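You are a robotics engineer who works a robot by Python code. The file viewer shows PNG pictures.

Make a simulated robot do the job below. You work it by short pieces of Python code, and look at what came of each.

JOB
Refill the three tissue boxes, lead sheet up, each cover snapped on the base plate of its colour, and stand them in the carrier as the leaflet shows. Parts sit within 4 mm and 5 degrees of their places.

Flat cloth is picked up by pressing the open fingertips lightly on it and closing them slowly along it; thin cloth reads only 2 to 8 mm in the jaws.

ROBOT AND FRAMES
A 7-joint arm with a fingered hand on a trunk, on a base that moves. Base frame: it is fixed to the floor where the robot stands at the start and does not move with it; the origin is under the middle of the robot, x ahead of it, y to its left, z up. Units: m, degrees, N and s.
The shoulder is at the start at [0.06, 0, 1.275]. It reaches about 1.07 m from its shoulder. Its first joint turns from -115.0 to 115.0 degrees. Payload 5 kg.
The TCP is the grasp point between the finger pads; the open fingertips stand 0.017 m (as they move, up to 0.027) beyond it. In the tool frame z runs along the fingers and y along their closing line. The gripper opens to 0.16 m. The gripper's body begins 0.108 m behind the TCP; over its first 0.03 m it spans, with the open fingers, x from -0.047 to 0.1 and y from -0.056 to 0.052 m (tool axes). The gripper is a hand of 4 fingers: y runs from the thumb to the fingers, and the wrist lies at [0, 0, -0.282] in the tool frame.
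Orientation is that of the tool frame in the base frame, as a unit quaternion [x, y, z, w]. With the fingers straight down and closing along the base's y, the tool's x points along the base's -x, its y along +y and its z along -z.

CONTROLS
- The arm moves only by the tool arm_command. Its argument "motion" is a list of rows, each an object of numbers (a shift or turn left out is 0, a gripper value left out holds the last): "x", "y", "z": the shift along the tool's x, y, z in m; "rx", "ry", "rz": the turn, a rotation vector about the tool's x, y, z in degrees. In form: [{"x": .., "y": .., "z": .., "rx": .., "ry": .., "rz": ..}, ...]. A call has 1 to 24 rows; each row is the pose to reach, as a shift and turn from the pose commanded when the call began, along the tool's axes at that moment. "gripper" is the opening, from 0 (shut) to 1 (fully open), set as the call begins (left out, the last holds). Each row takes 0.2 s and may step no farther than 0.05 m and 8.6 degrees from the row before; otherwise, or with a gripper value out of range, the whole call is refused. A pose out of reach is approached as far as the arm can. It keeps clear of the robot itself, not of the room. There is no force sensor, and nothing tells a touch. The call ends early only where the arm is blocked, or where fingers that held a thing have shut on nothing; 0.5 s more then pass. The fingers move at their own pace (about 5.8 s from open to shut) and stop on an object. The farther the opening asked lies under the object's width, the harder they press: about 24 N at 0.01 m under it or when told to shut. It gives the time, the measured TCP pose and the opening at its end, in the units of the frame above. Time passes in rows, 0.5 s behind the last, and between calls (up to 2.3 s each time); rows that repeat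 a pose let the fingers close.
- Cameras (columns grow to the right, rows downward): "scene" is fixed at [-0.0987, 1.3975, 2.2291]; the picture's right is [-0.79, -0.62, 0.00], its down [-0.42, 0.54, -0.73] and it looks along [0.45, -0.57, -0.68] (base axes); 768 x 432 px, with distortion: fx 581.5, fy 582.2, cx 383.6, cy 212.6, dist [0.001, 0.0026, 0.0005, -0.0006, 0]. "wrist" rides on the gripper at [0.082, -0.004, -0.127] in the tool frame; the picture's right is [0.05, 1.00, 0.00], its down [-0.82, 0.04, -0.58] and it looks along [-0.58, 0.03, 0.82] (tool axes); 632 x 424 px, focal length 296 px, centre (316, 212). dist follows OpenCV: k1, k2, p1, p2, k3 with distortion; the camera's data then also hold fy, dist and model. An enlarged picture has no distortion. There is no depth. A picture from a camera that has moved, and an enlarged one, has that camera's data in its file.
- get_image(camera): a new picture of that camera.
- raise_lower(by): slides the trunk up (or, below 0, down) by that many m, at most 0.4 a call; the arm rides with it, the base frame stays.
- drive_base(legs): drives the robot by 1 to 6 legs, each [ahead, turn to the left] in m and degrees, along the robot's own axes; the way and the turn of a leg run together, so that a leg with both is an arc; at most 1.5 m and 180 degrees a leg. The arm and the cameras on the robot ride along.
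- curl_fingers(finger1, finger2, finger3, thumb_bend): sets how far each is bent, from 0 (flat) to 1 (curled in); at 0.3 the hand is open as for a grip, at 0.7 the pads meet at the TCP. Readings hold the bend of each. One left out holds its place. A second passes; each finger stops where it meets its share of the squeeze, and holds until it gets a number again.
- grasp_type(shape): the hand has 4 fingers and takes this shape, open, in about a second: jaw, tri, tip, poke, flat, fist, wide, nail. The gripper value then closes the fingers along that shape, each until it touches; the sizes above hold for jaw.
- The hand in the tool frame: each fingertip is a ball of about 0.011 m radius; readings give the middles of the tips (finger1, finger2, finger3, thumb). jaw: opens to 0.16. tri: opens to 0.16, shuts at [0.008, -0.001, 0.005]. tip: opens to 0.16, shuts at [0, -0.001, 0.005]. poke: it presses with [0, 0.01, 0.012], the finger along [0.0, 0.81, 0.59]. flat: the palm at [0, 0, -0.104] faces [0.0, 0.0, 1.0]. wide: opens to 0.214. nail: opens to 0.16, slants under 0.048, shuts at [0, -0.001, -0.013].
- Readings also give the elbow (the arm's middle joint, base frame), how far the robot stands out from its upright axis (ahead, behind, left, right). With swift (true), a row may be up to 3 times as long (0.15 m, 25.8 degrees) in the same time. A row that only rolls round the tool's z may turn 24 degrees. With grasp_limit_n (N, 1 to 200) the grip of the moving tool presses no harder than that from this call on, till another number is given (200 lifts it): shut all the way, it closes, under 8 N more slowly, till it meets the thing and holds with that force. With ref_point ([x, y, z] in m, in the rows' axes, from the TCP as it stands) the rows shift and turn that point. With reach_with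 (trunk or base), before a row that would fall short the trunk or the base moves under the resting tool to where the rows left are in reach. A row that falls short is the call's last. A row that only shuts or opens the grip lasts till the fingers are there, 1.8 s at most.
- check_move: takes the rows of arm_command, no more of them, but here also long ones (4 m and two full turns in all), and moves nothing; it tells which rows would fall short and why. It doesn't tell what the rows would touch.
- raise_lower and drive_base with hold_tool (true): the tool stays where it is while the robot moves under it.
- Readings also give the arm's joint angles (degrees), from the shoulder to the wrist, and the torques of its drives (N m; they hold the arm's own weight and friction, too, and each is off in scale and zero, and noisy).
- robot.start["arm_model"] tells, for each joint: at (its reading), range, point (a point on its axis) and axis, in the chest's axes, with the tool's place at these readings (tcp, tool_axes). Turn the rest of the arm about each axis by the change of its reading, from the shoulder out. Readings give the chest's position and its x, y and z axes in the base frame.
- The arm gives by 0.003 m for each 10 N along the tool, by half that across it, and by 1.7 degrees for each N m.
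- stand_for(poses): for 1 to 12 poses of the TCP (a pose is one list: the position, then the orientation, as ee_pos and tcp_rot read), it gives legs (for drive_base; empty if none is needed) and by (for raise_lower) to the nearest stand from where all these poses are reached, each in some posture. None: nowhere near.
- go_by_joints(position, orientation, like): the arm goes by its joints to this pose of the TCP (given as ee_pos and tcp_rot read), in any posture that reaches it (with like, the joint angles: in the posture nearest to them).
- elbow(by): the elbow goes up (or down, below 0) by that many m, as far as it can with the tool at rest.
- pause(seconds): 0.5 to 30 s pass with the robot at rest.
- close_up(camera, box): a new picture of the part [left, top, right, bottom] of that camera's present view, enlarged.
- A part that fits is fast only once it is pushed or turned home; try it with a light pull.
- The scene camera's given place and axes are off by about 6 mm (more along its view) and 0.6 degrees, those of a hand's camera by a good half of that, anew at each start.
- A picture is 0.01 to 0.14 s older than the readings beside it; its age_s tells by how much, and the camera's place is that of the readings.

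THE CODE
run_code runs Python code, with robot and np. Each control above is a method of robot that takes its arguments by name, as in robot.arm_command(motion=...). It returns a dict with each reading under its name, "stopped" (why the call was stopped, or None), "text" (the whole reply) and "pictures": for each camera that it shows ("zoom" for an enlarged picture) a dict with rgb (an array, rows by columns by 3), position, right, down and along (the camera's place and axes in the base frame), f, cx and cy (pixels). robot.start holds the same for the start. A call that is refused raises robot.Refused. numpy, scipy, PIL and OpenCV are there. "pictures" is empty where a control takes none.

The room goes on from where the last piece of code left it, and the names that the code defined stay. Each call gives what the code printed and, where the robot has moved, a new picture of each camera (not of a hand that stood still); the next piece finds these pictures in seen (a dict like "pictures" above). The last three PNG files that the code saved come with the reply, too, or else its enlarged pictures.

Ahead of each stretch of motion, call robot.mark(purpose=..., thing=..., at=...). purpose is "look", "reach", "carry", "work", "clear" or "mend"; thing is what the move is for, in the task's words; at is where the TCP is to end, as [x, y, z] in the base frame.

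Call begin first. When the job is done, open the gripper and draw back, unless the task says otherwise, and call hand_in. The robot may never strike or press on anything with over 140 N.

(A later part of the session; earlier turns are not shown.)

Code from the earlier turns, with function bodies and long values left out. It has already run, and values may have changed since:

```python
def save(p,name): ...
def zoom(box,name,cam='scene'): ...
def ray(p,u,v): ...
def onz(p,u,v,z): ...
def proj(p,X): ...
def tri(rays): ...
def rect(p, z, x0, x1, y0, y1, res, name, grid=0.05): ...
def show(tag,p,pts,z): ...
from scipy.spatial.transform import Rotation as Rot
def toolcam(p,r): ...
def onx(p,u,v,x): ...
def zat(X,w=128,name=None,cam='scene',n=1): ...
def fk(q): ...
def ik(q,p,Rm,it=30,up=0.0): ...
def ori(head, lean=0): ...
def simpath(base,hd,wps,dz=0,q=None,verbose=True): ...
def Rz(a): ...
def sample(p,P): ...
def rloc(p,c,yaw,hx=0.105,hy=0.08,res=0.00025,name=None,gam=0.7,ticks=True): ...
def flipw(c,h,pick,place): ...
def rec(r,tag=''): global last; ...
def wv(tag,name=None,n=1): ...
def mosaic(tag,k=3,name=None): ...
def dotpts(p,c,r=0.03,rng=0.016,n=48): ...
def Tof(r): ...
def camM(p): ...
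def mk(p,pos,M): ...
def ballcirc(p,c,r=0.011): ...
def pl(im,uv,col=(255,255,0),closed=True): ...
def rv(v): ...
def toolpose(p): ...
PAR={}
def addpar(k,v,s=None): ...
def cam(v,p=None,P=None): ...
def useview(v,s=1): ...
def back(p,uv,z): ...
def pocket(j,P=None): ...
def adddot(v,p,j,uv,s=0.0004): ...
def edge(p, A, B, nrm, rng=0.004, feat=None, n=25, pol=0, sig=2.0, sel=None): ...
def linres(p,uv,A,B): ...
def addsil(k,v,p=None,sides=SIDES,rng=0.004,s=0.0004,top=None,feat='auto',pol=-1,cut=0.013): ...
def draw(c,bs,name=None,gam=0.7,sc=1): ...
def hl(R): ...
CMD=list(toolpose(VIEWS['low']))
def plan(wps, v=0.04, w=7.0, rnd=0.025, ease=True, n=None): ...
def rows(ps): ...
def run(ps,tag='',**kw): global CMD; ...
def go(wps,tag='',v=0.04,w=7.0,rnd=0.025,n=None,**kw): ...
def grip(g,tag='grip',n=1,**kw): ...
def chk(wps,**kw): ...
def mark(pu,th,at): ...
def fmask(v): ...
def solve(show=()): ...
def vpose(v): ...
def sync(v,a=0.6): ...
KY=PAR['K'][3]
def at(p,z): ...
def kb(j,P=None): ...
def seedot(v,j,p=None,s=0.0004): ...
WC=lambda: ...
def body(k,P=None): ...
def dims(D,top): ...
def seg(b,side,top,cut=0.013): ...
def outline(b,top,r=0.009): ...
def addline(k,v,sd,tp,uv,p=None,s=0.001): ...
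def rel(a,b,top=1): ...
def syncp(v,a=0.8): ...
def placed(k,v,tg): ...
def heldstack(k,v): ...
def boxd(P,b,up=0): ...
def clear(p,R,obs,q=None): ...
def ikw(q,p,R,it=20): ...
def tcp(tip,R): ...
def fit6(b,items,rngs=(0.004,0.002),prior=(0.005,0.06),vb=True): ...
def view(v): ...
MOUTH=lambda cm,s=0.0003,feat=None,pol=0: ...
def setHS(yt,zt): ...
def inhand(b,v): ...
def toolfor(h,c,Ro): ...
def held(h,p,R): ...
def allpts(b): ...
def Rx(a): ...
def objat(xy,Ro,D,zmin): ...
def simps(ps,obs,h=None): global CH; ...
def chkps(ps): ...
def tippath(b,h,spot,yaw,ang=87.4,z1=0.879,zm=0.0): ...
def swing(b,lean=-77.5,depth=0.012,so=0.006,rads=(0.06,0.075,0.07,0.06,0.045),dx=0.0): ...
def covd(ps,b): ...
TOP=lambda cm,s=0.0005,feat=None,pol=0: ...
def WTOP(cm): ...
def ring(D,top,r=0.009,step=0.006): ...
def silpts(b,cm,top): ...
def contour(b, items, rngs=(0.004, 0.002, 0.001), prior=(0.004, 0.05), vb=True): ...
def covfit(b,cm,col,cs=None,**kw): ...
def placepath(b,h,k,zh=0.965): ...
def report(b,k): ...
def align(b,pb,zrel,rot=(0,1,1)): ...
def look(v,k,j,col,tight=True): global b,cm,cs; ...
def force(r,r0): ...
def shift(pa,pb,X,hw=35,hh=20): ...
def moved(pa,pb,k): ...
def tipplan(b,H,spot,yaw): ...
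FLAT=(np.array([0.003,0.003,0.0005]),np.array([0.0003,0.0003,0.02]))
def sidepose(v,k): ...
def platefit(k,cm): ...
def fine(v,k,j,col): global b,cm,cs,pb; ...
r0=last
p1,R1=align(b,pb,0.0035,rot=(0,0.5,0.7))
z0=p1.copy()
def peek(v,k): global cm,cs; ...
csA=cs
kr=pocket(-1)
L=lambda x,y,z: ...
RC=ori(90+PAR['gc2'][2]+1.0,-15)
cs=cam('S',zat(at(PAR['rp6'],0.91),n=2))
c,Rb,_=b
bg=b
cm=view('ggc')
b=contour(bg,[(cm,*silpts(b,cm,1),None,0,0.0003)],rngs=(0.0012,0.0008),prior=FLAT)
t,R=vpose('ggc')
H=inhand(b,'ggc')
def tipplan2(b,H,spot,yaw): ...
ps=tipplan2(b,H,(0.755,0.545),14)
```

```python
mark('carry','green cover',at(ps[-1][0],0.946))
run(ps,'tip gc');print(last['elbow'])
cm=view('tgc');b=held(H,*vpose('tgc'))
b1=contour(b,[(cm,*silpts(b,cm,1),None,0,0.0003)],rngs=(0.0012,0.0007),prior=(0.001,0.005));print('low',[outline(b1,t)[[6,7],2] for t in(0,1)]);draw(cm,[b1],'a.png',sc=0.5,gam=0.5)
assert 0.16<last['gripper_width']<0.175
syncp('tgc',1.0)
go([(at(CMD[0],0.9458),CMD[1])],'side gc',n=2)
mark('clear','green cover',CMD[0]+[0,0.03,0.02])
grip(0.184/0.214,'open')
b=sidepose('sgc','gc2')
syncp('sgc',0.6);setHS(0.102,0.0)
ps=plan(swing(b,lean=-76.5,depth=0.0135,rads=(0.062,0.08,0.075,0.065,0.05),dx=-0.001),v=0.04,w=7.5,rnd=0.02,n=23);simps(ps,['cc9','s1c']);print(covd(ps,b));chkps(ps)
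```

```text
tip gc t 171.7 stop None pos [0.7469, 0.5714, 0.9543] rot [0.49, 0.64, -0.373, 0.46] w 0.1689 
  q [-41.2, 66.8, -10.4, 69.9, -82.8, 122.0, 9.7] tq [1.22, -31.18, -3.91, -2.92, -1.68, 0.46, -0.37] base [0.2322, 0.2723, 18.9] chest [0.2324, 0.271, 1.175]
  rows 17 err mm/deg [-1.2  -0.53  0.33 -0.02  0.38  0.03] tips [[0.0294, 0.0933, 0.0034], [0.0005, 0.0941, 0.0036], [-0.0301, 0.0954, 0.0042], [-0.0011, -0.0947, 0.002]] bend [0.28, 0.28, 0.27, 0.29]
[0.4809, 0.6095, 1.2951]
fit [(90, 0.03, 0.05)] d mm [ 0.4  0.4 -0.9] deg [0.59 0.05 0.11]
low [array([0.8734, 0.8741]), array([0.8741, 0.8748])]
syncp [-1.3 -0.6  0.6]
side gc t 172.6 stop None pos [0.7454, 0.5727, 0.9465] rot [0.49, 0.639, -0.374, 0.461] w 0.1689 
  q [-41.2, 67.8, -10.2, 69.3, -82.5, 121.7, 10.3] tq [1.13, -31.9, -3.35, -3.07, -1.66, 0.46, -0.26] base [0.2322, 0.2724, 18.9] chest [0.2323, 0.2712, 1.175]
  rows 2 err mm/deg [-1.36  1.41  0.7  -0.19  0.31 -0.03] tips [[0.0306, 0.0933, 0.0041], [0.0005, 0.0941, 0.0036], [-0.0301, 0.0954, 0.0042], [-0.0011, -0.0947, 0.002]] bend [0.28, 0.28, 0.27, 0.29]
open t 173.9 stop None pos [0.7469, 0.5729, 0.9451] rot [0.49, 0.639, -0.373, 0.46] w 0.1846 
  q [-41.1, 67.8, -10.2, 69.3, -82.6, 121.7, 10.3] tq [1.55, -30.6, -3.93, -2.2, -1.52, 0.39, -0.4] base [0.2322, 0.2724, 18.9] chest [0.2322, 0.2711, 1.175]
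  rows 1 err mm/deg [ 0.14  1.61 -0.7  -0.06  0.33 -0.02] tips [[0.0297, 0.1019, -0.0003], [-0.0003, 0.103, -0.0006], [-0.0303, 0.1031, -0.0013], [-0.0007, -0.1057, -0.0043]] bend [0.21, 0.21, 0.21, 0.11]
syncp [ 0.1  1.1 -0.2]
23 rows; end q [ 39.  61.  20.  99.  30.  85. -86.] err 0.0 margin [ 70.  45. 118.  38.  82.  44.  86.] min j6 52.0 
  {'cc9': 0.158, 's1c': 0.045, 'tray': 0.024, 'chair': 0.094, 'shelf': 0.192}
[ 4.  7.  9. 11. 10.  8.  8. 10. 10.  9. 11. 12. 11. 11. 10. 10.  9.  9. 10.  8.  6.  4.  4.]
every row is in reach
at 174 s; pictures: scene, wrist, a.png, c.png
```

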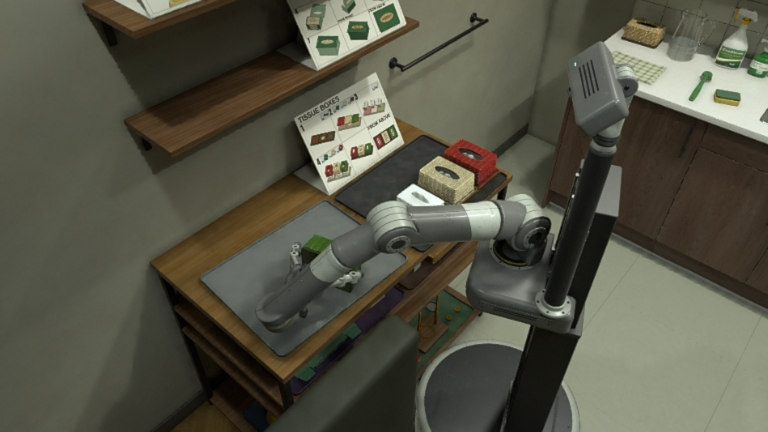

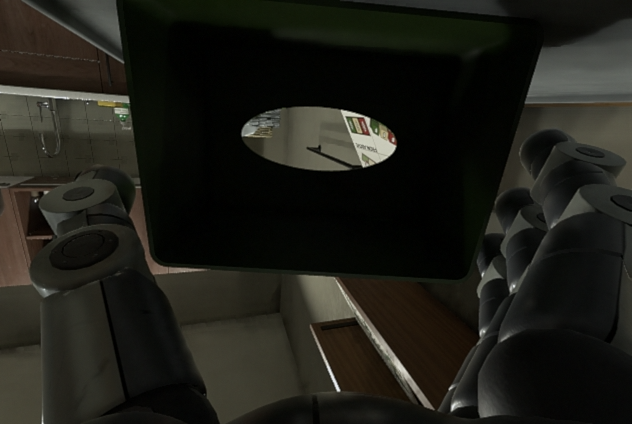

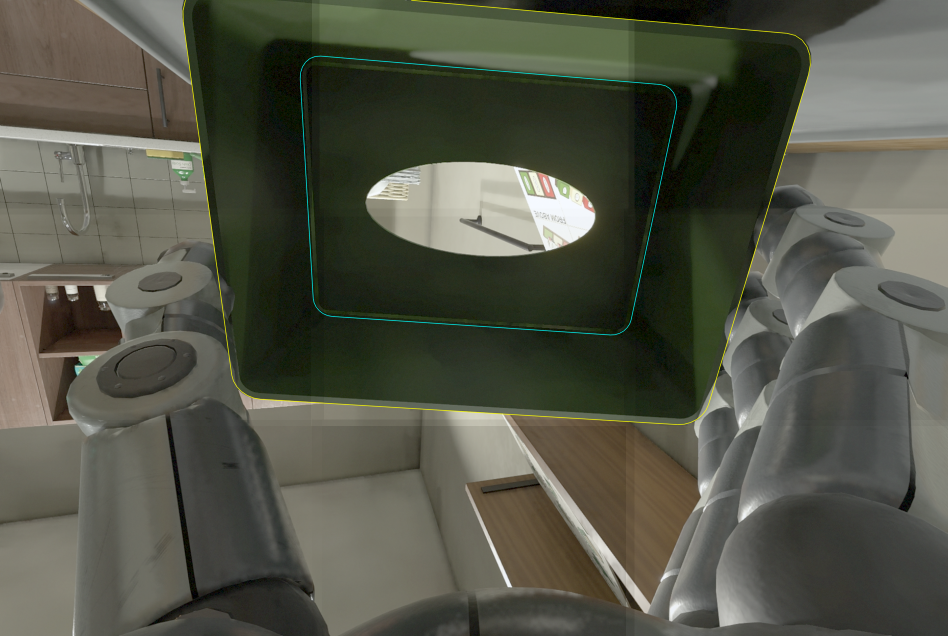

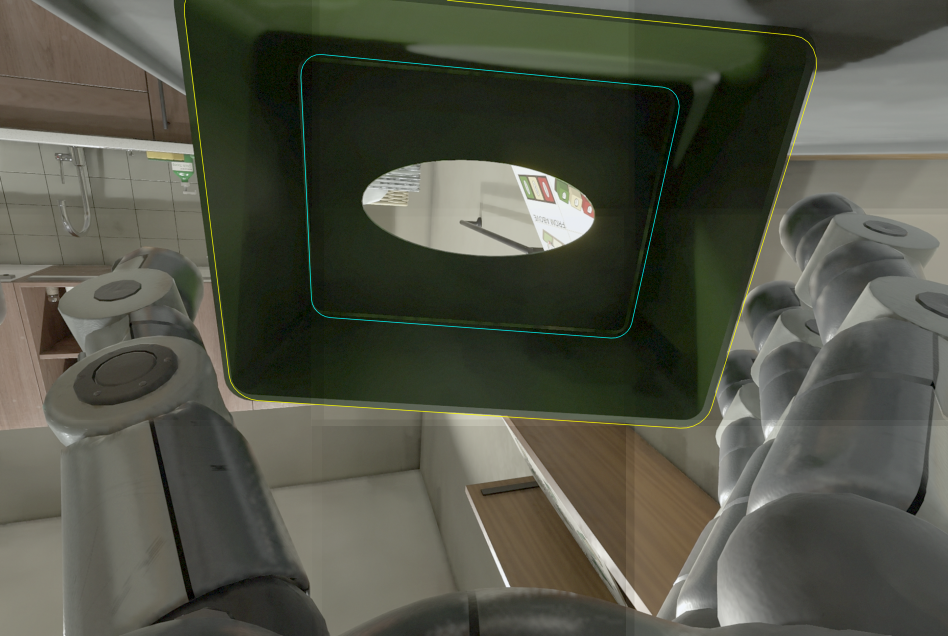

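```python
mark('reach','green cover',ps[-1][0]); run(ps,'swing gc')
cm=view('rgc');cs=cam('S',zat(b[0]+[0,0.02,0]))
b=covfit(b,cm,'g',cs,rngs=(0.002,0.001),prior=(0.002,0.004));t,R=vpose('rgc');tt=(t+np.array(last['fingertips'])@R.T-b[0])@b[1]
print(tt.round(4));draw(cm,[b],'a.png',sc=0.6)
```

```text
swing gc t 178.9 stop None pos [0.7586, 0.5227, 0.9317] rot [0.486, 0.617, 0.382, -0.486] w 0.1834 
  q [59.5, 73.6, 48.0, 99.6, 8.9, 66.1, -60.8] tq [1.29, -21.85, 10.57, 1.21, 0.97, 1.37, -0.52] base [0.2322, 0.2723, 18.9] chest [0.232, 0.2718, 1.1746]
  rows 23 err mm/deg [-0.97  0.68  1.9  -0.1   0.03 -0.14] tips [[0.0297, 0.1019, -0.0003], [-0.0003, 0.103, -0.0006], [-0.03, 0.1019, -0.0009], [0.0, -0.1049, -0.0029]] bend [0.21, 0.21, 0.21, 0.13]
fit [(73, -0.04, 0.08), (29, -0.0, 0.03), (46, -0.32, 0.32)] d mm [-0.9 -0.9 -1. ] deg [ 0.07  0.32 -0.  ]
[[ 0.1015 -0.0376  0.0202]
 [ 0.1026 -0.0089  0.0114]
 [ 0.1015  0.0195  0.0027]
 [-0.1053 -0.01    0.0097]]
at 179 s; pictures: scene, wrist, a.png
```

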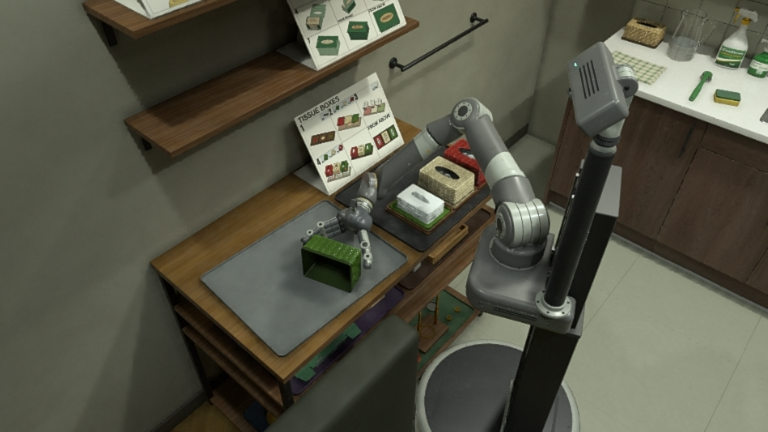

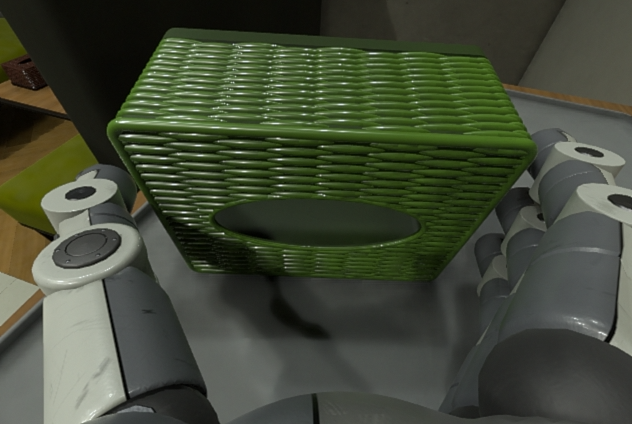

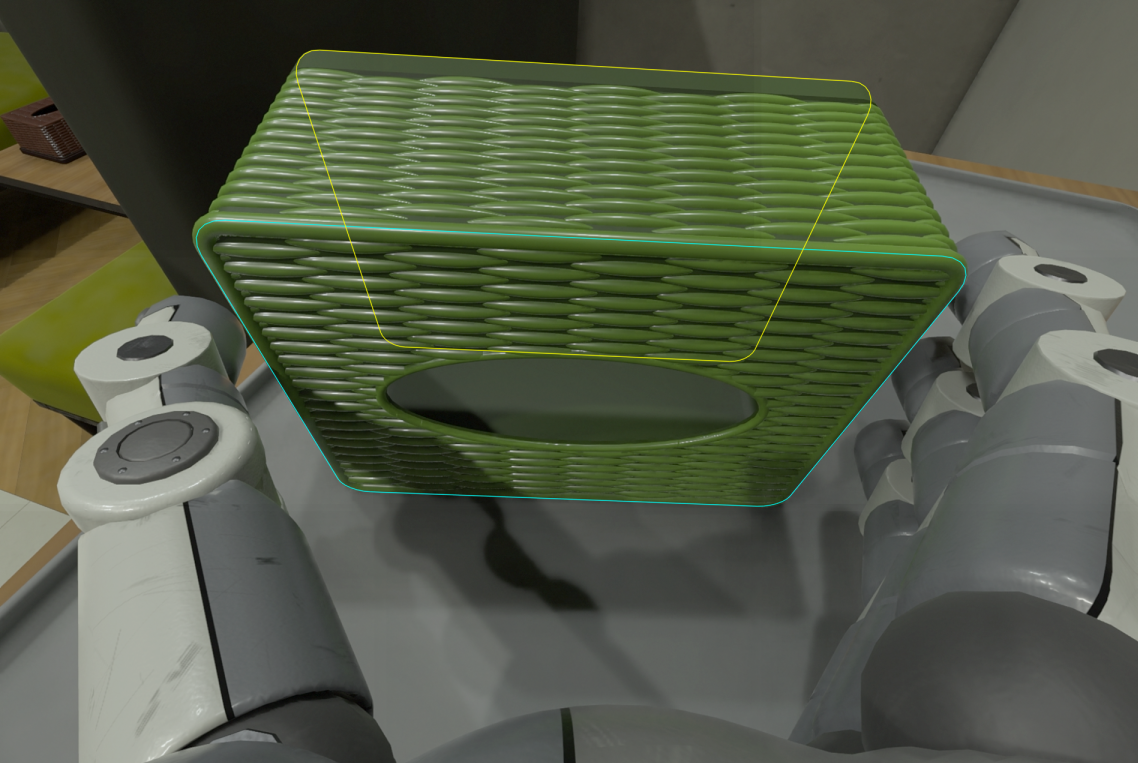

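```python
assert abs(tt[1,2]-0.01)<0.004 and abs(tt[1,0]-0.103)<0.004; syncp('rgc',0.7)
go([(CMD[0]+b[1]@[0.1035-tt[1,0],0,0.0105-tt[1,2]],CMD[1])],'grip gc',n=5,gripper=0.135/0.214,grasp_limit_n=24)
cm=view('ggc2');cs=cam('S',zat(b[0]+[0,0.02,0]));b=covfit(b,cm,'g',cs,prior=(0.003,0.006));draw(cm,[b],'a.png',sc=0.6)
H=inhand(b,'ggc2');syncp('ggc2',0.6);setHS(0.092,0.005); ps=plan(placepath(b,H,'gp6',0.942),v=0.04,w=7,rnd=0.012,n=22);simps(ps,['cc9'],H);print(chkps(ps))
```

```text
syncp [-0.5 -0.2  1.6]
grip gc t 180.6 stop None pos [0.7615, 0.5217, 0.9307] rot [0.485, 0.616, 0.382, -0.489] w 0.154 
  q [59.3, 73.9, 47.9, 99.0, 8.6, 66.7, -60.8] tq [1.83, -22.49, 9.39, 0.74, 0.51, 0.86, -0.62] base [0.2322, 0.2724, 18.9] chest [0.2321, 0.2718, 1.1746]
  rows 5 err mm/deg [ 1.16  0.45 -0.15  0.16  0.26  0.01] tips [[0.0299, 0.0907, 0.005], [0.0005, 0.0873, 0.0058], [-0.0306, 0.086, 0.0065], [0.0004, -0.0965, 0.0021]] bend [0.31, 0.32, 0.32, 0.31]
fit [(70, -0.05, 0.1), (29, -0.0, 0.0), (45, -0.5, 0.5)] d mm [-1.1  1.2  0.3] deg [ 0.07  0.06 -0.73]
syncp [1.  0.  0.3]
22 rows; end q [ 25.  15.  -2. 122. -37.  52.  -2.] err 0.0 margin [ 55.  28. 103.  25. 127.  91. 105.] min j6 52.0 
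  {'cc9': 0.071, 'tray': 0.041, 'chair': 0.316, 'shelf': 0.178, 'objz': 0.015, 'obj-cc9': 0.023}
every row is in reach
True
at 181 s; pictures: scene, wrist, a.png
```

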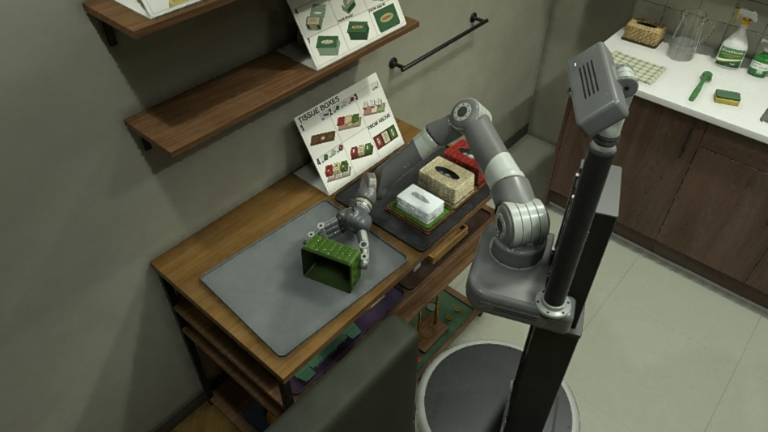

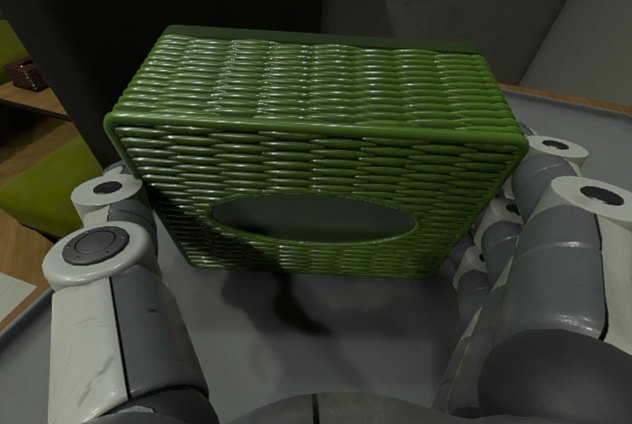

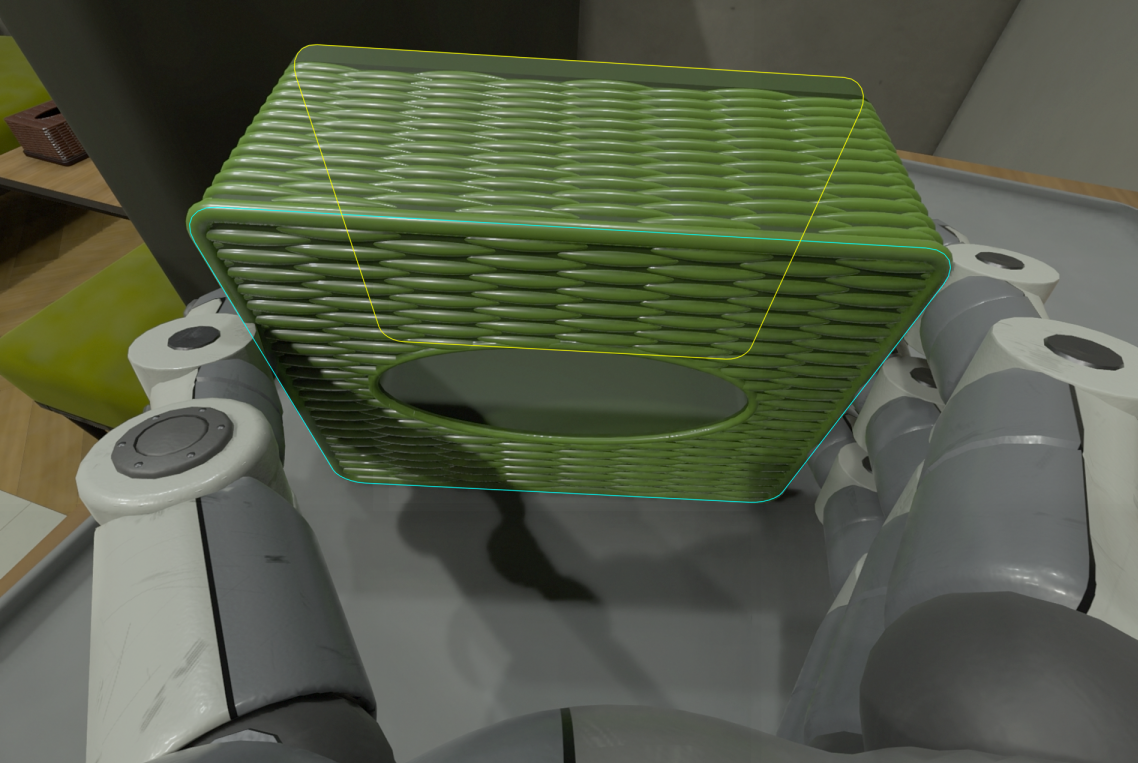

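```python
mark('carry','green cover',ps[-1][0]);run(ps,'carry gc')
cm=view('ogp');b=held(H,*vpose('ogp'));b=covfit(b,cm,'g',rngs=(0.002,0.001,0.0006),prior=(0.002,0.005));report(b,'gp6')
draw(cm,[b,body('gp6')],'a.png',sc=0.6)
cs=cam('S',zat(at(pocket(1),0.94)));draw(cs,[b,body('gp6')],'b.png')
```

```text
carry gc t 185.5 stop None pos [0.7104, 0.1542, 1.0068] rot [0.719, 0.681, -0.108, 0.092] w 0.1539 
  q [47.9, 16.3, 23.8, 122.2, -46.5, 55.4, 4.9] tq [2.1, -16.1, 0.97, -4.01, -0.62, 0.12, -0.46] base [0.2322, 0.2724, 18.9] chest [0.232, 0.272, 1.1751]
  rows 22 err mm/deg [-1.53  0.59  0.69 -0.03  0.11  0.29] tips [[0.0294, 0.0908, 0.0051], [0.0005, 0.0873, 0.0058], [-0.0306, 0.086, 0.0065], [0.0004, -0.0965, 0.0021]] bend [0.3, 0.32, 0.32, 0.31]
fit [(67, -0.01, 0.09), (28, 0.03, 0.03)] d mm [0.1 0.2 0.5] deg [-0.92 -0.08  0.09]
mouth rel plate mm [-1.  -0.8 64. ] deg [-1.04 -0.03  0.4 ]
at 185 s; pictures: scene, wrist, a.png, b.png
```

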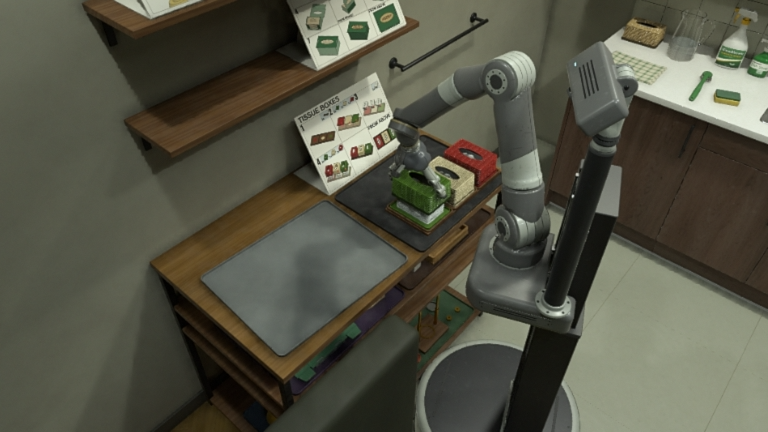

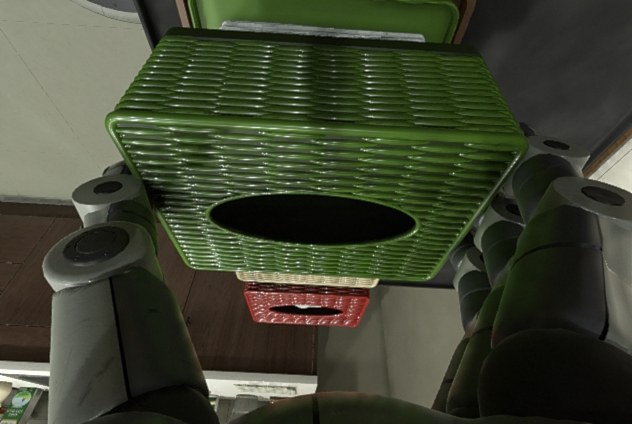

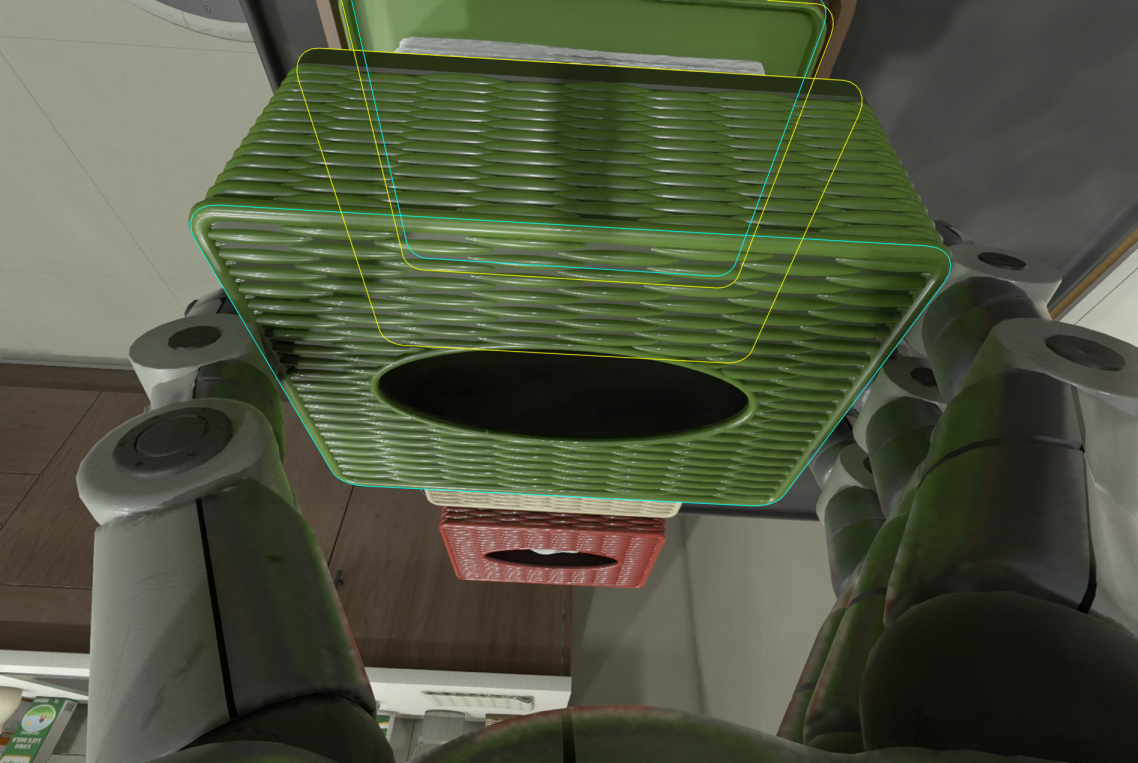

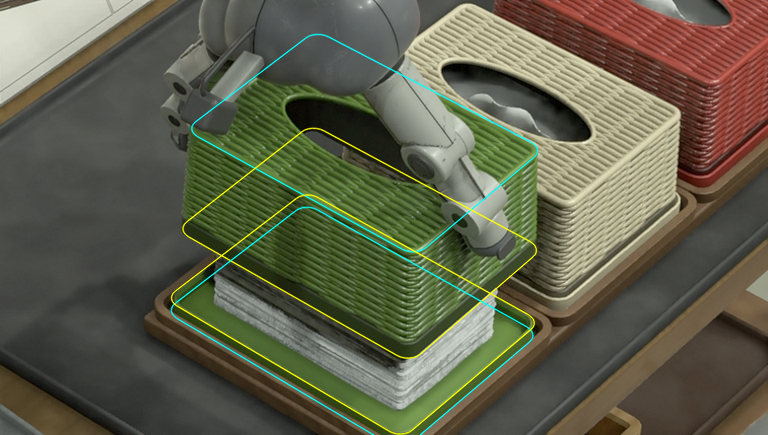

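```python
syncp('ogp',1.0);H=inhand(b,'ogp');p1,R1=align(b,body('gp6'),0.0145,rot=(0.5,1,1));p1=p1+[0,-0.001,0]
mark('carry','green cover',p1)
go([(p1+[0,0,0.035],R1),(p1,R1)],v=0.016,rnd=0.005);fine('agp','gp6',1,'g')
```

```text
syncp [-1.2  0.3  0.6]
 t 186.9 stop None pos [0.7124, 0.1536, 0.9568] rot [0.722, 0.678, -0.104, 0.091] w 0.1539 
  q [45.6, 22.0, 21.2, 123.6, -49.8, 48.6, 13.3] tq [1.83, -17.58, 1.07, -3.78, -0.62, 0.2, -0.49] base [0.2322, 0.2723, 18.9] chest [0.2322, 0.2718, 1.1751]
  rows 5 err mm/deg [ 0.49  0.45 -0.47 -0.16 -0.21  0.24] tips [[0.0294, 0.0908, 0.0051], [0.0005, 0.0873, 0.0058], [-0.0306, 0.086, 0.0065], [0.0004, -0.0965, 0.0021]] bend [0.3, 0.32, 0.32, 0.31]
fit [(67, 0.02, 0.05), (29, 0.0, 0.0)] d mm [0. 0. 0.] deg [-0.02 -0.01  0.01]
fit [(35, -0.02, 0.03), (29, 0.09, 0.09)] d mm [-0.2 -0.2  0.6] deg [-0.01  0.    0.06]
mouth rel seen plate [ 1.8 -0.8 13.7] [-0.63 -0.39 -0.17]
at 187 s; pictures: scene, wrist, a.png, b.png
```

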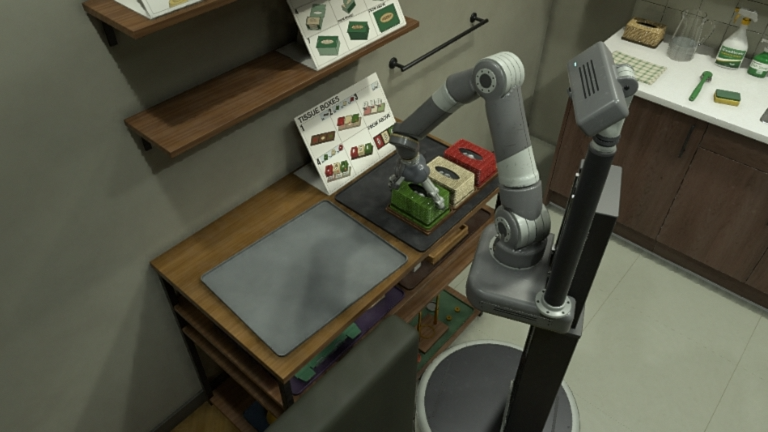

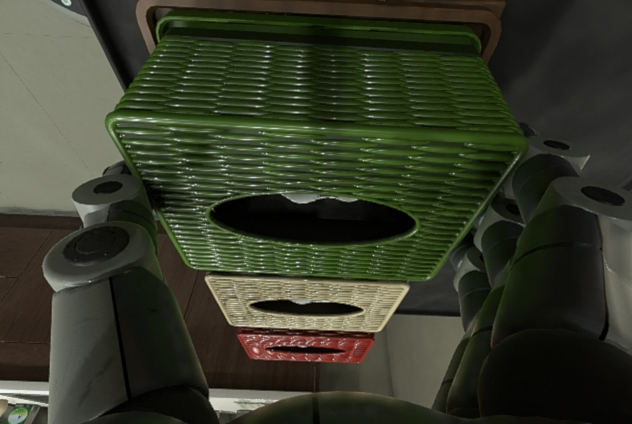

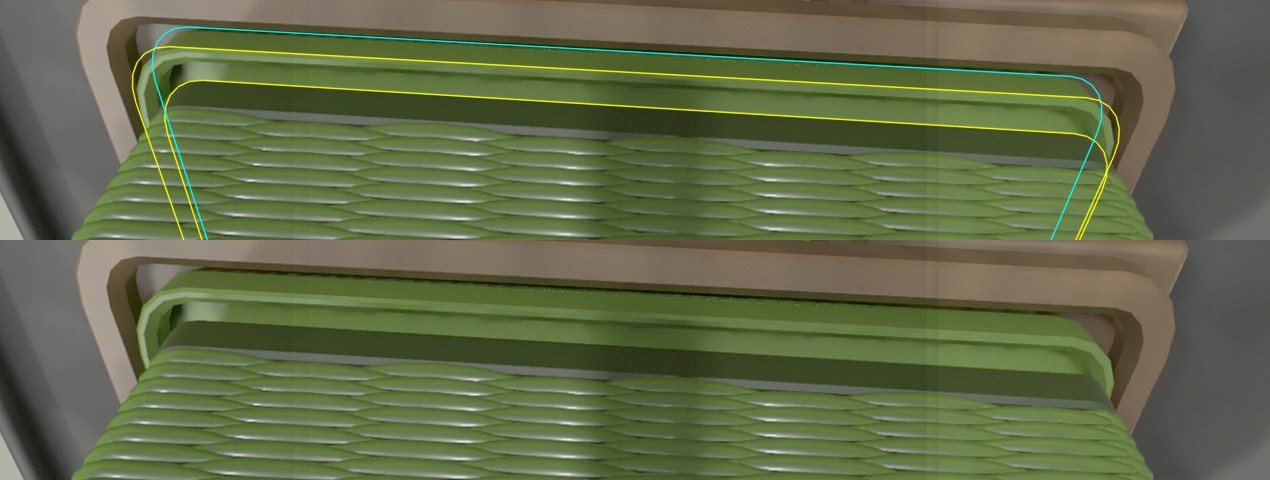

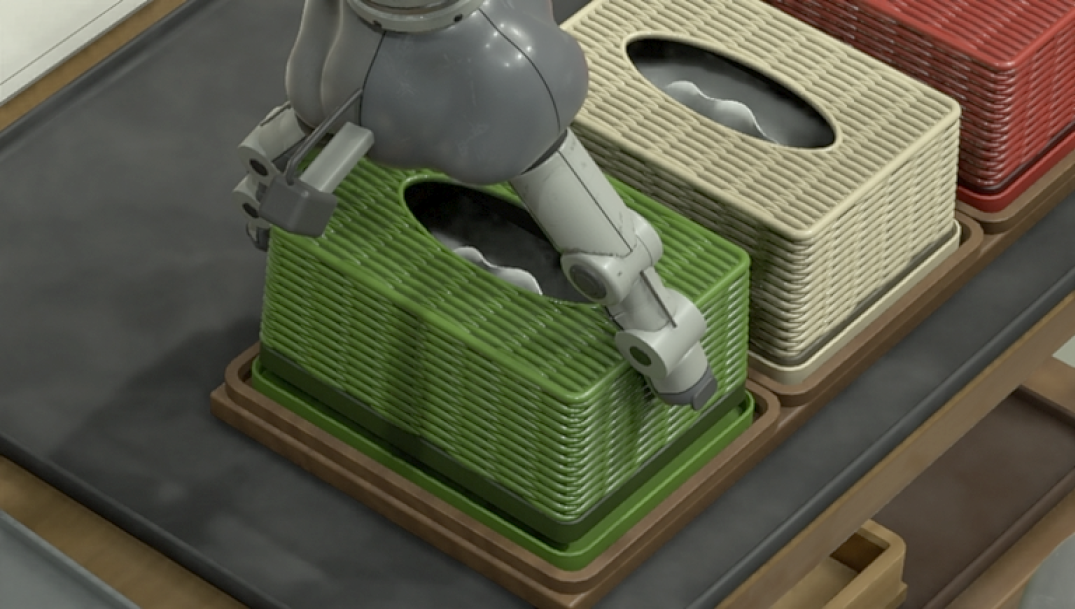

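```python
r0=last;p1,R1=align(b,pb,0.0035,rot=(0,0.5,0.7));z0=p1.copy()
mark('work','green cover',p1+[0,0,-0.0035])
go([(p1+[0,0,0.007],R1),(p1,R1),(p1+[0,-0.0008,-0.0135],R1)],v=0.0035,rnd=0.001);print(force(last,r0));peek('pgc','gp6')
```

```text
t 188.8 stop None pos [0.7133, 0.1537, 0.9426] rot [0.723, 0.677, -0.104, 0.091] w 0.1527 
  q [44.7, 23.7, 20.2, 123.6, -50.8, 46.9, 15.4] tq [-0.25, -4.21, 0.68, 2.12, 0.79, -0.67, -0.45] base [0.2322, 0.2723, 18.9] chest [0.2318, 0.2705, 1.1769]
  rows 9 err mm/deg [ 2.91  0.47  9.02 -0.17 -0.42 -0.04] tips [[0.0297, 0.0892, 0.0054], [-0.0005, 0.085, 0.0048], [-0.0305, 0.0851, 0.006], [0.0003, -0.0969, 0.0012]] bend [0.31, 0.33, 0.33, 0.31]
[-1.1 -1.8 28. ]
at 189 s; pictures: scene, wrist, a.png, b.png
```

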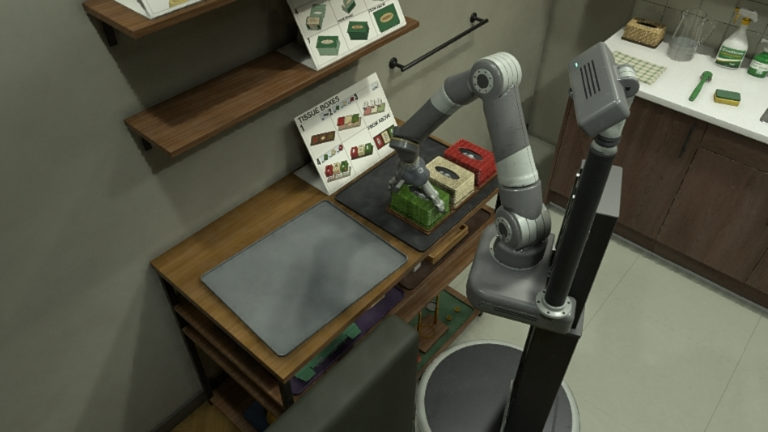

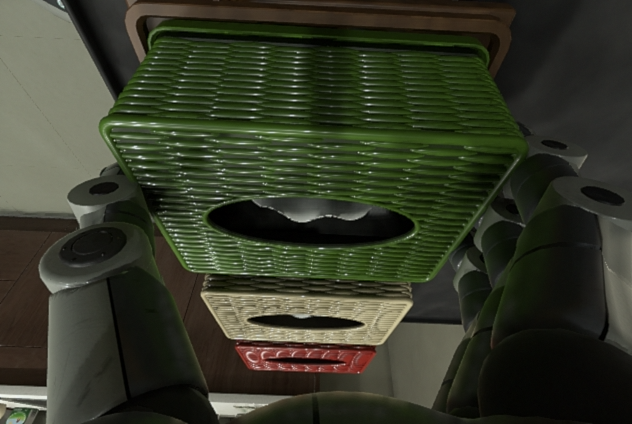

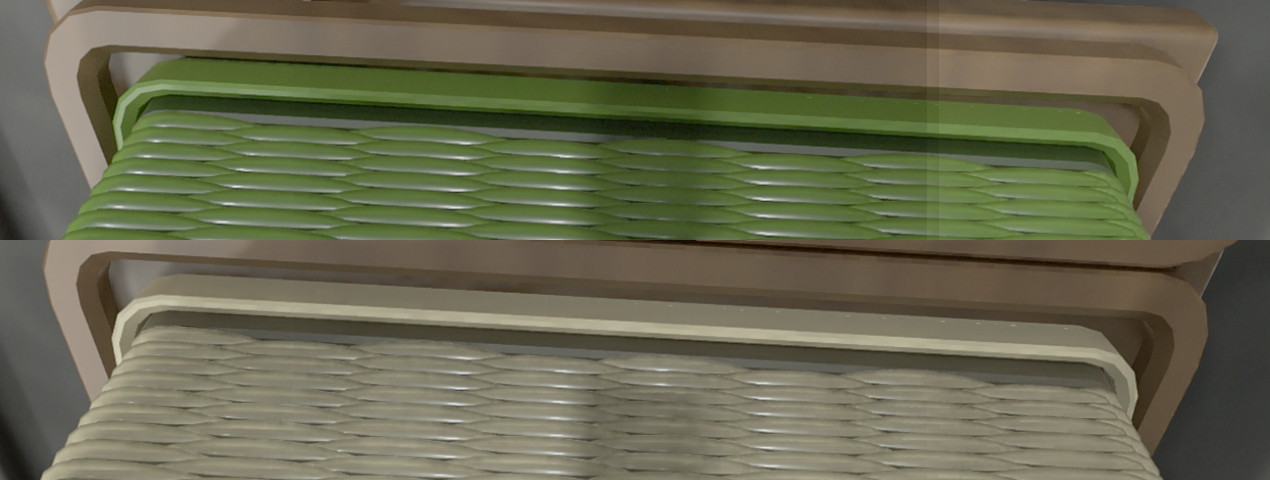

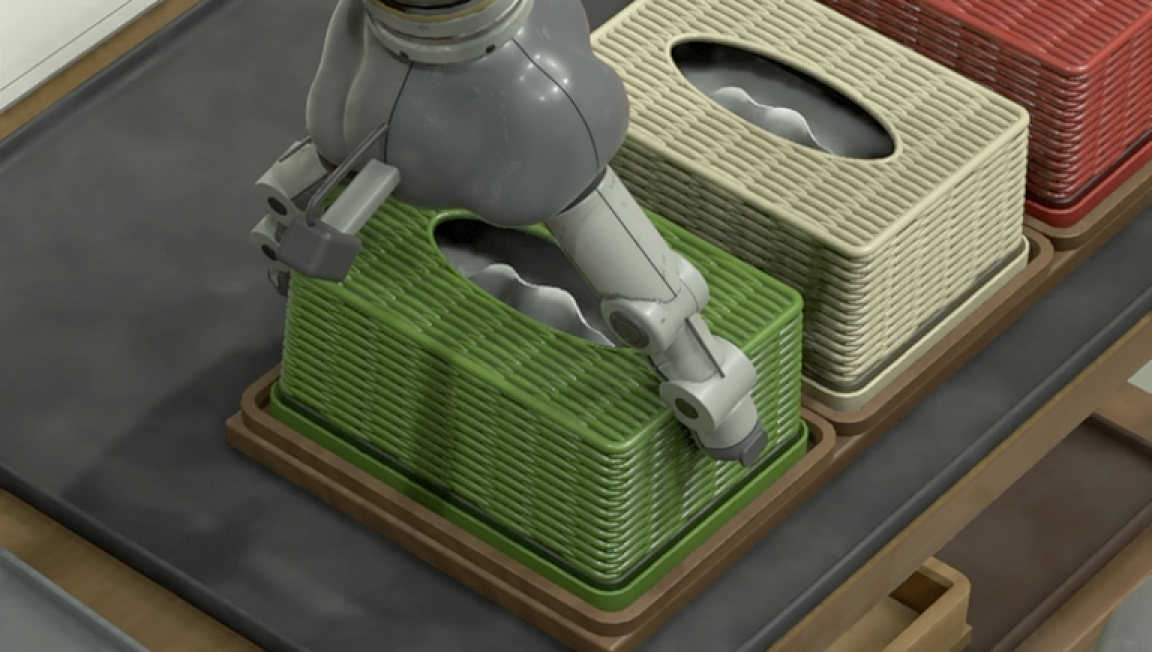

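```python
csA=cs
mark('work','green cover',z0+[0.0005,0.0005,0.0038])
go([(z0+[0.0005,0.0005,0.0038],R1)],v=0.006);peek('ugc','gp6');moved(csA,cs,'gp6')
```

```text
t 190.2 stop None pos [0.7119, 0.1551, 0.9496] rot [0.722, 0.678, -0.107, 0.087] w 0.1528 
  q [44.9, 22.8, 20.5, 123.5, -49.9, 48.3, 13.6] tq [1.0, -18.22, 1.66, -3.81, -0.71, 0.35, -0.39] base [0.2322, 0.2724, 18.9] chest [0.233, 0.271, 1.1757]
  rows 5 err mm/deg [ 1.01  0.57 -1.28 -0.07  0.16  0.04] tips [[0.0297, 0.0879, 0.0068], [0.0003, 0.086, 0.0057], [-0.0305, 0.0851, 0.006], [0.0002, -0.0975, 0.0018]] bend [0.31, 0.33, 0.33, 0.31]
cover (array([ 0.75, -5.  ]), 'dz mm', 3.73, 0.97) plate (array([ 1.25, -4.75]), 'dz mm', 3.74, 0.72)
at 190 s; pictures: scene, wrist, a.png, b.png
```

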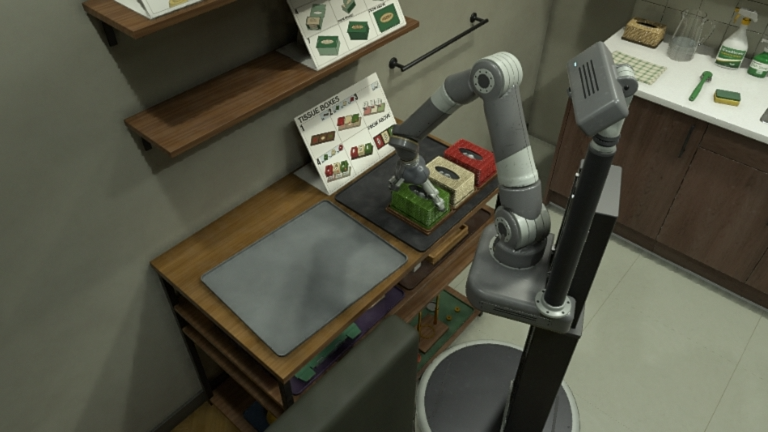

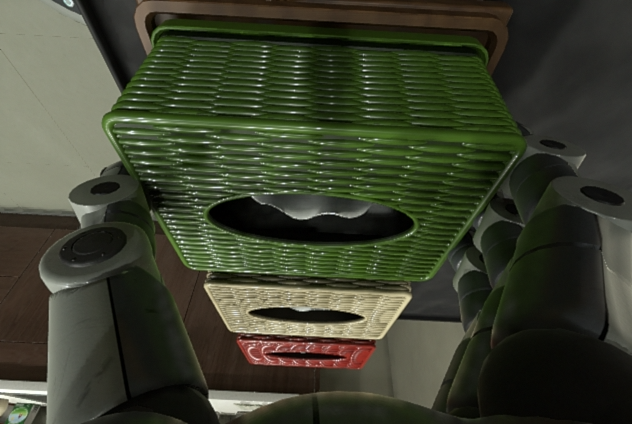

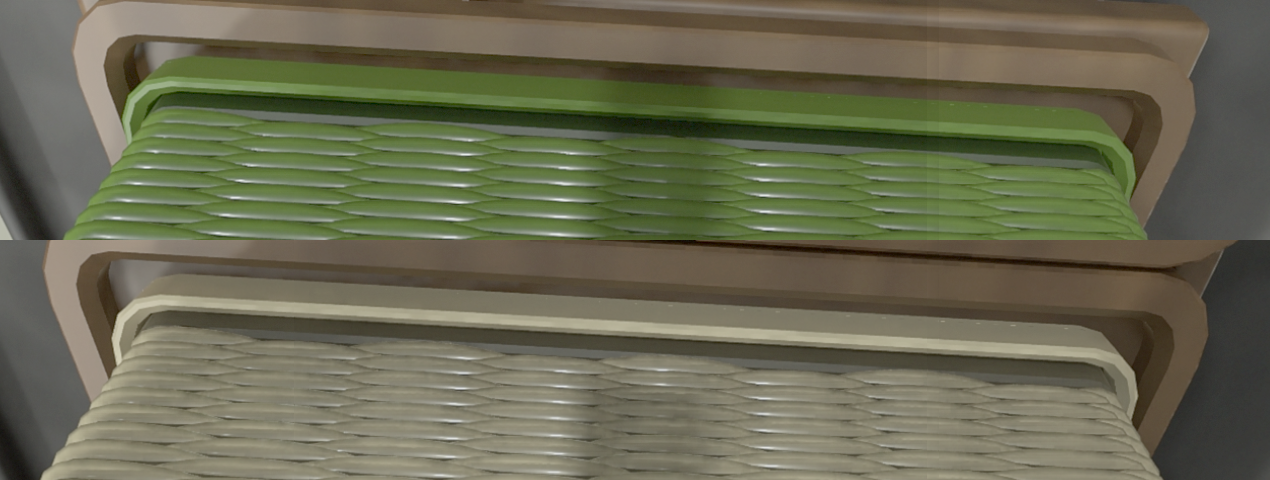

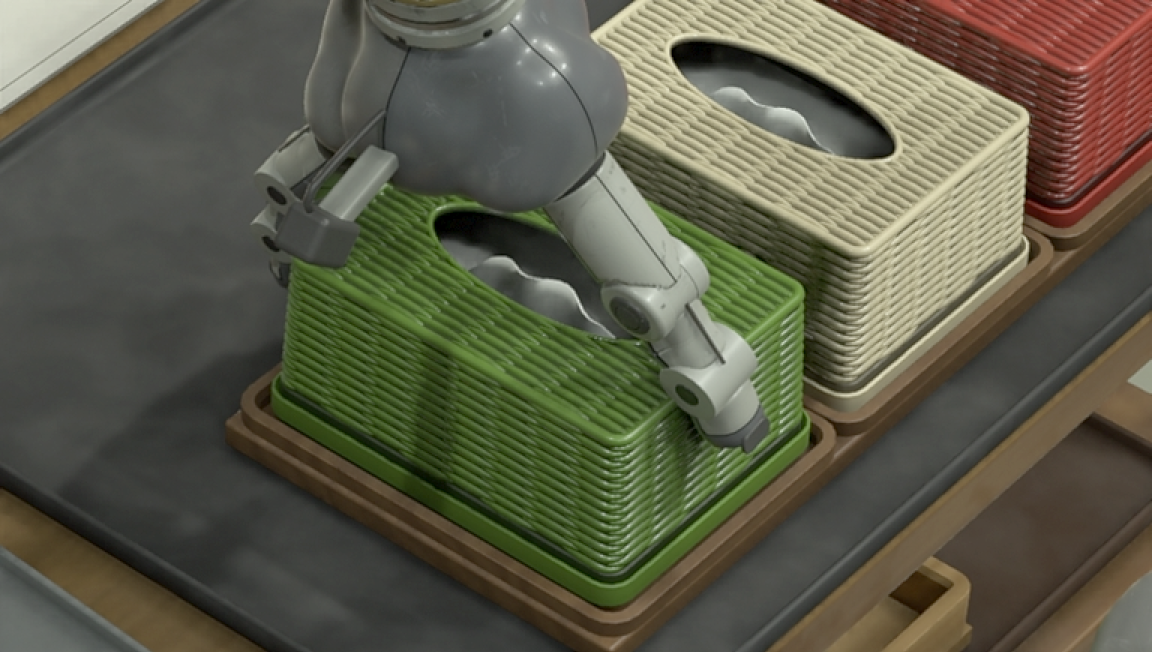

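```python
cm=view('ugc2');b=held(H,*vpose('ugc2'))
print('pocket',pocket(1),'plate',body('gp6')[0],'seen',pb[0],'cover pred',b[0])
import inspect
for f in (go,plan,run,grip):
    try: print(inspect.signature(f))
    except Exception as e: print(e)
cs=cam('S',zat(at(pocket(1),0.91)))
print(CMD)
draw(cm,[(pocket(1),Rz(PAR['K'][3]),body('gp6')[2])],'a.png',sc=0.6)
```

```text
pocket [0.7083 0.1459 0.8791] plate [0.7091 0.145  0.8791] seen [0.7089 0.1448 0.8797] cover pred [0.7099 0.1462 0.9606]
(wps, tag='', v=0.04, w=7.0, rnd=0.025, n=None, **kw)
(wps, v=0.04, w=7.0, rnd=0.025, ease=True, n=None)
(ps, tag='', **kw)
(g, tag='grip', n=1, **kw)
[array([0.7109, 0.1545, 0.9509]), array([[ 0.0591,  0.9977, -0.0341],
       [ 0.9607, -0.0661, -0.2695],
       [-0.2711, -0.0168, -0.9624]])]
at 190 s; pictures: a.png
```

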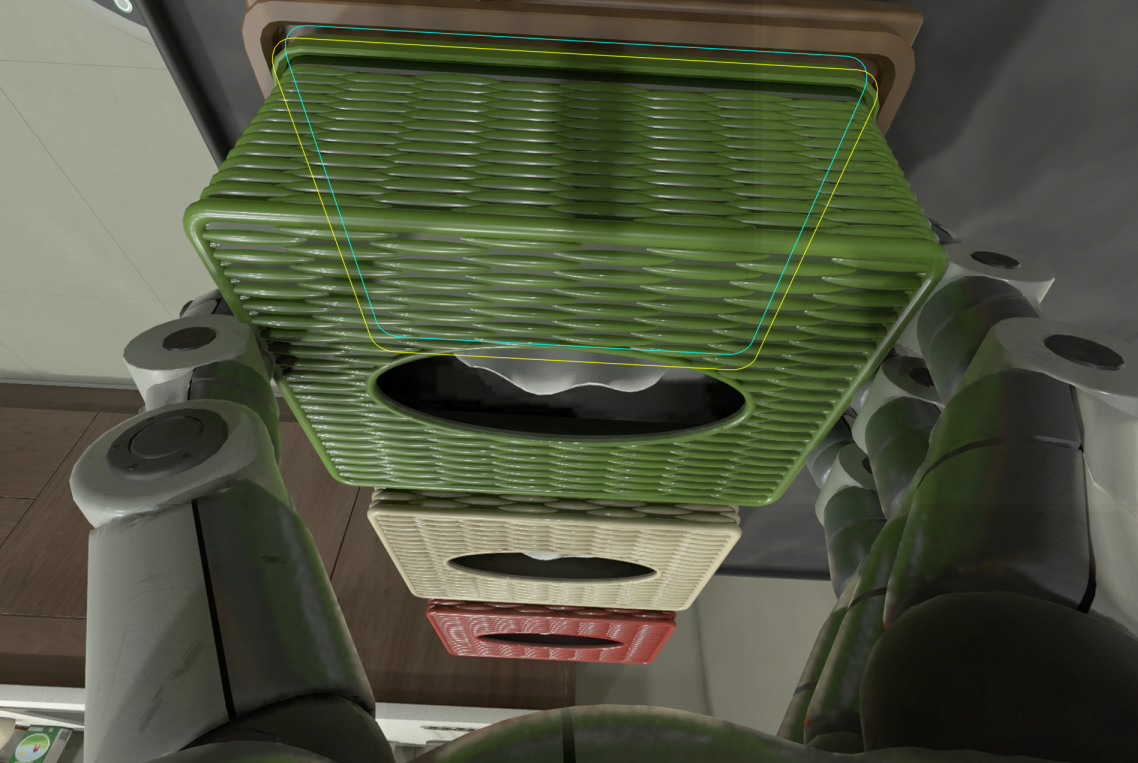

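```python
p=CMD[0]+[0,0.0004,-0.0052]
mark('carry','green tissue box',p)
go([(p,CMD[1])],'set down',n=3)
R0=CMD[1].copy();p0=CMD[0].copy()
wps=[(at(p0,1.02),R0),(np.array([0.68,0.24,1.12]),R0)]
mark('clear','green tissue box',wps[-1][0])
grip(0.181/0.214)
ps=plan(wps,v=0.035,rnd=0.02)
print(last['fingertips'])
assert last['fingertips'][1][1]>0.098 and chkps(ps)
run(ps,'clear')
from PIL import Image
ims=[]
for j,nm in zip((1,0,-1),'abc'):
    cs=cam('S',zat(at(pocket(j),0.91)));draw(cs,[(pocket(j),Rz(PAR['K'][3]),body('gp6')[2])],nm+'.png')
```

```text
set down t 191.1 stop None pos [0.7131, 0.1541, 0.9446] rot [0.722, 0.678, -0.107, 0.088] w 0.1528 
  q [44.7, 23.3, 20.2, 123.6, -50.2, 47.6, 14.4] tq [1.26, -17.16, 1.53, -2.81, -0.72, 0.22, -0.33] base [0.2322, 0.2723, 18.9] chest [0.2329, 0.271, 1.1758]
  rows 3 err mm/deg [ 2.21 -0.83 -1.08 -0.15  0.08  0.05] tips [[0.0297, 0.0879, 0.0068], [0.0003, 0.086, 0.0057], [-0.0305, 0.0851, 0.006], [0.0002, -0.0975, 0.0018]] bend [0.31, 0.33, 0.33, 0.31]
grip t 192.5 stop None pos [0.7131, 0.1544, 0.9443] rot [0.722, 0.678, -0.107, 0.089] w 0.1799 
  q [44.5, 23.4, 20.2, 123.5, -50.3, 47.8, 14.4] tq [1.02, -16.73, 1.23, -3.06, -0.55, 0.22, -0.46] base [0.2322, 0.2724, 18.9] chest [0.2329, 0.271, 1.1758]
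  rows 1 err mm/deg [ 2.21 -0.53 -1.38 -0.24  0.    0.06] tips [[0.0298, 0.1006, -0.0009], [0.0009, 0.1013, 0.0004], [-0.0298, 0.1004, 0.0003], [-0.0001, -0.1044, -0.0027]] bend [0.22, 0.22, 0.22, 0.15]
[[0.0298, 0.1006, -0.0009], [0.0009, 0.1013, 0.0004], [-0.0298, 0.1004, 0.0003], [-0.0001, -0.1044, -0.0027]]
every row is in reach
clear t 194.6 stop None pos [0.6797, 0.24, 1.1214] rot [0.722, 0.678, -0.107, 0.089] w 0.1795 
  q [43.8, 0.9, 28.9, 120.5, -38.8, 74.3, -4.4] tq [1.41, -10.05, -0.26, -5.55, -0.74, 0.17, -0.42] base [0.2322, 0.2724, 18.9] chest [0.2329, 0.2711, 1.1758]
  rows 8 err mm/deg [-0.3  -0.    1.4  -0.24  0.    0.06] tips [[0.0298, 0.1006, -0.0009], [0.0009, 0.1013, 0.0004], [-0.0298, 0.1004, 0.0003], [0.0002, -0.103, -0.0019]] bend [0.22, 0.22, 0.22, 0.16]
at 195 s; pictures: scene, wrist, a.png, b.png, c.png
```

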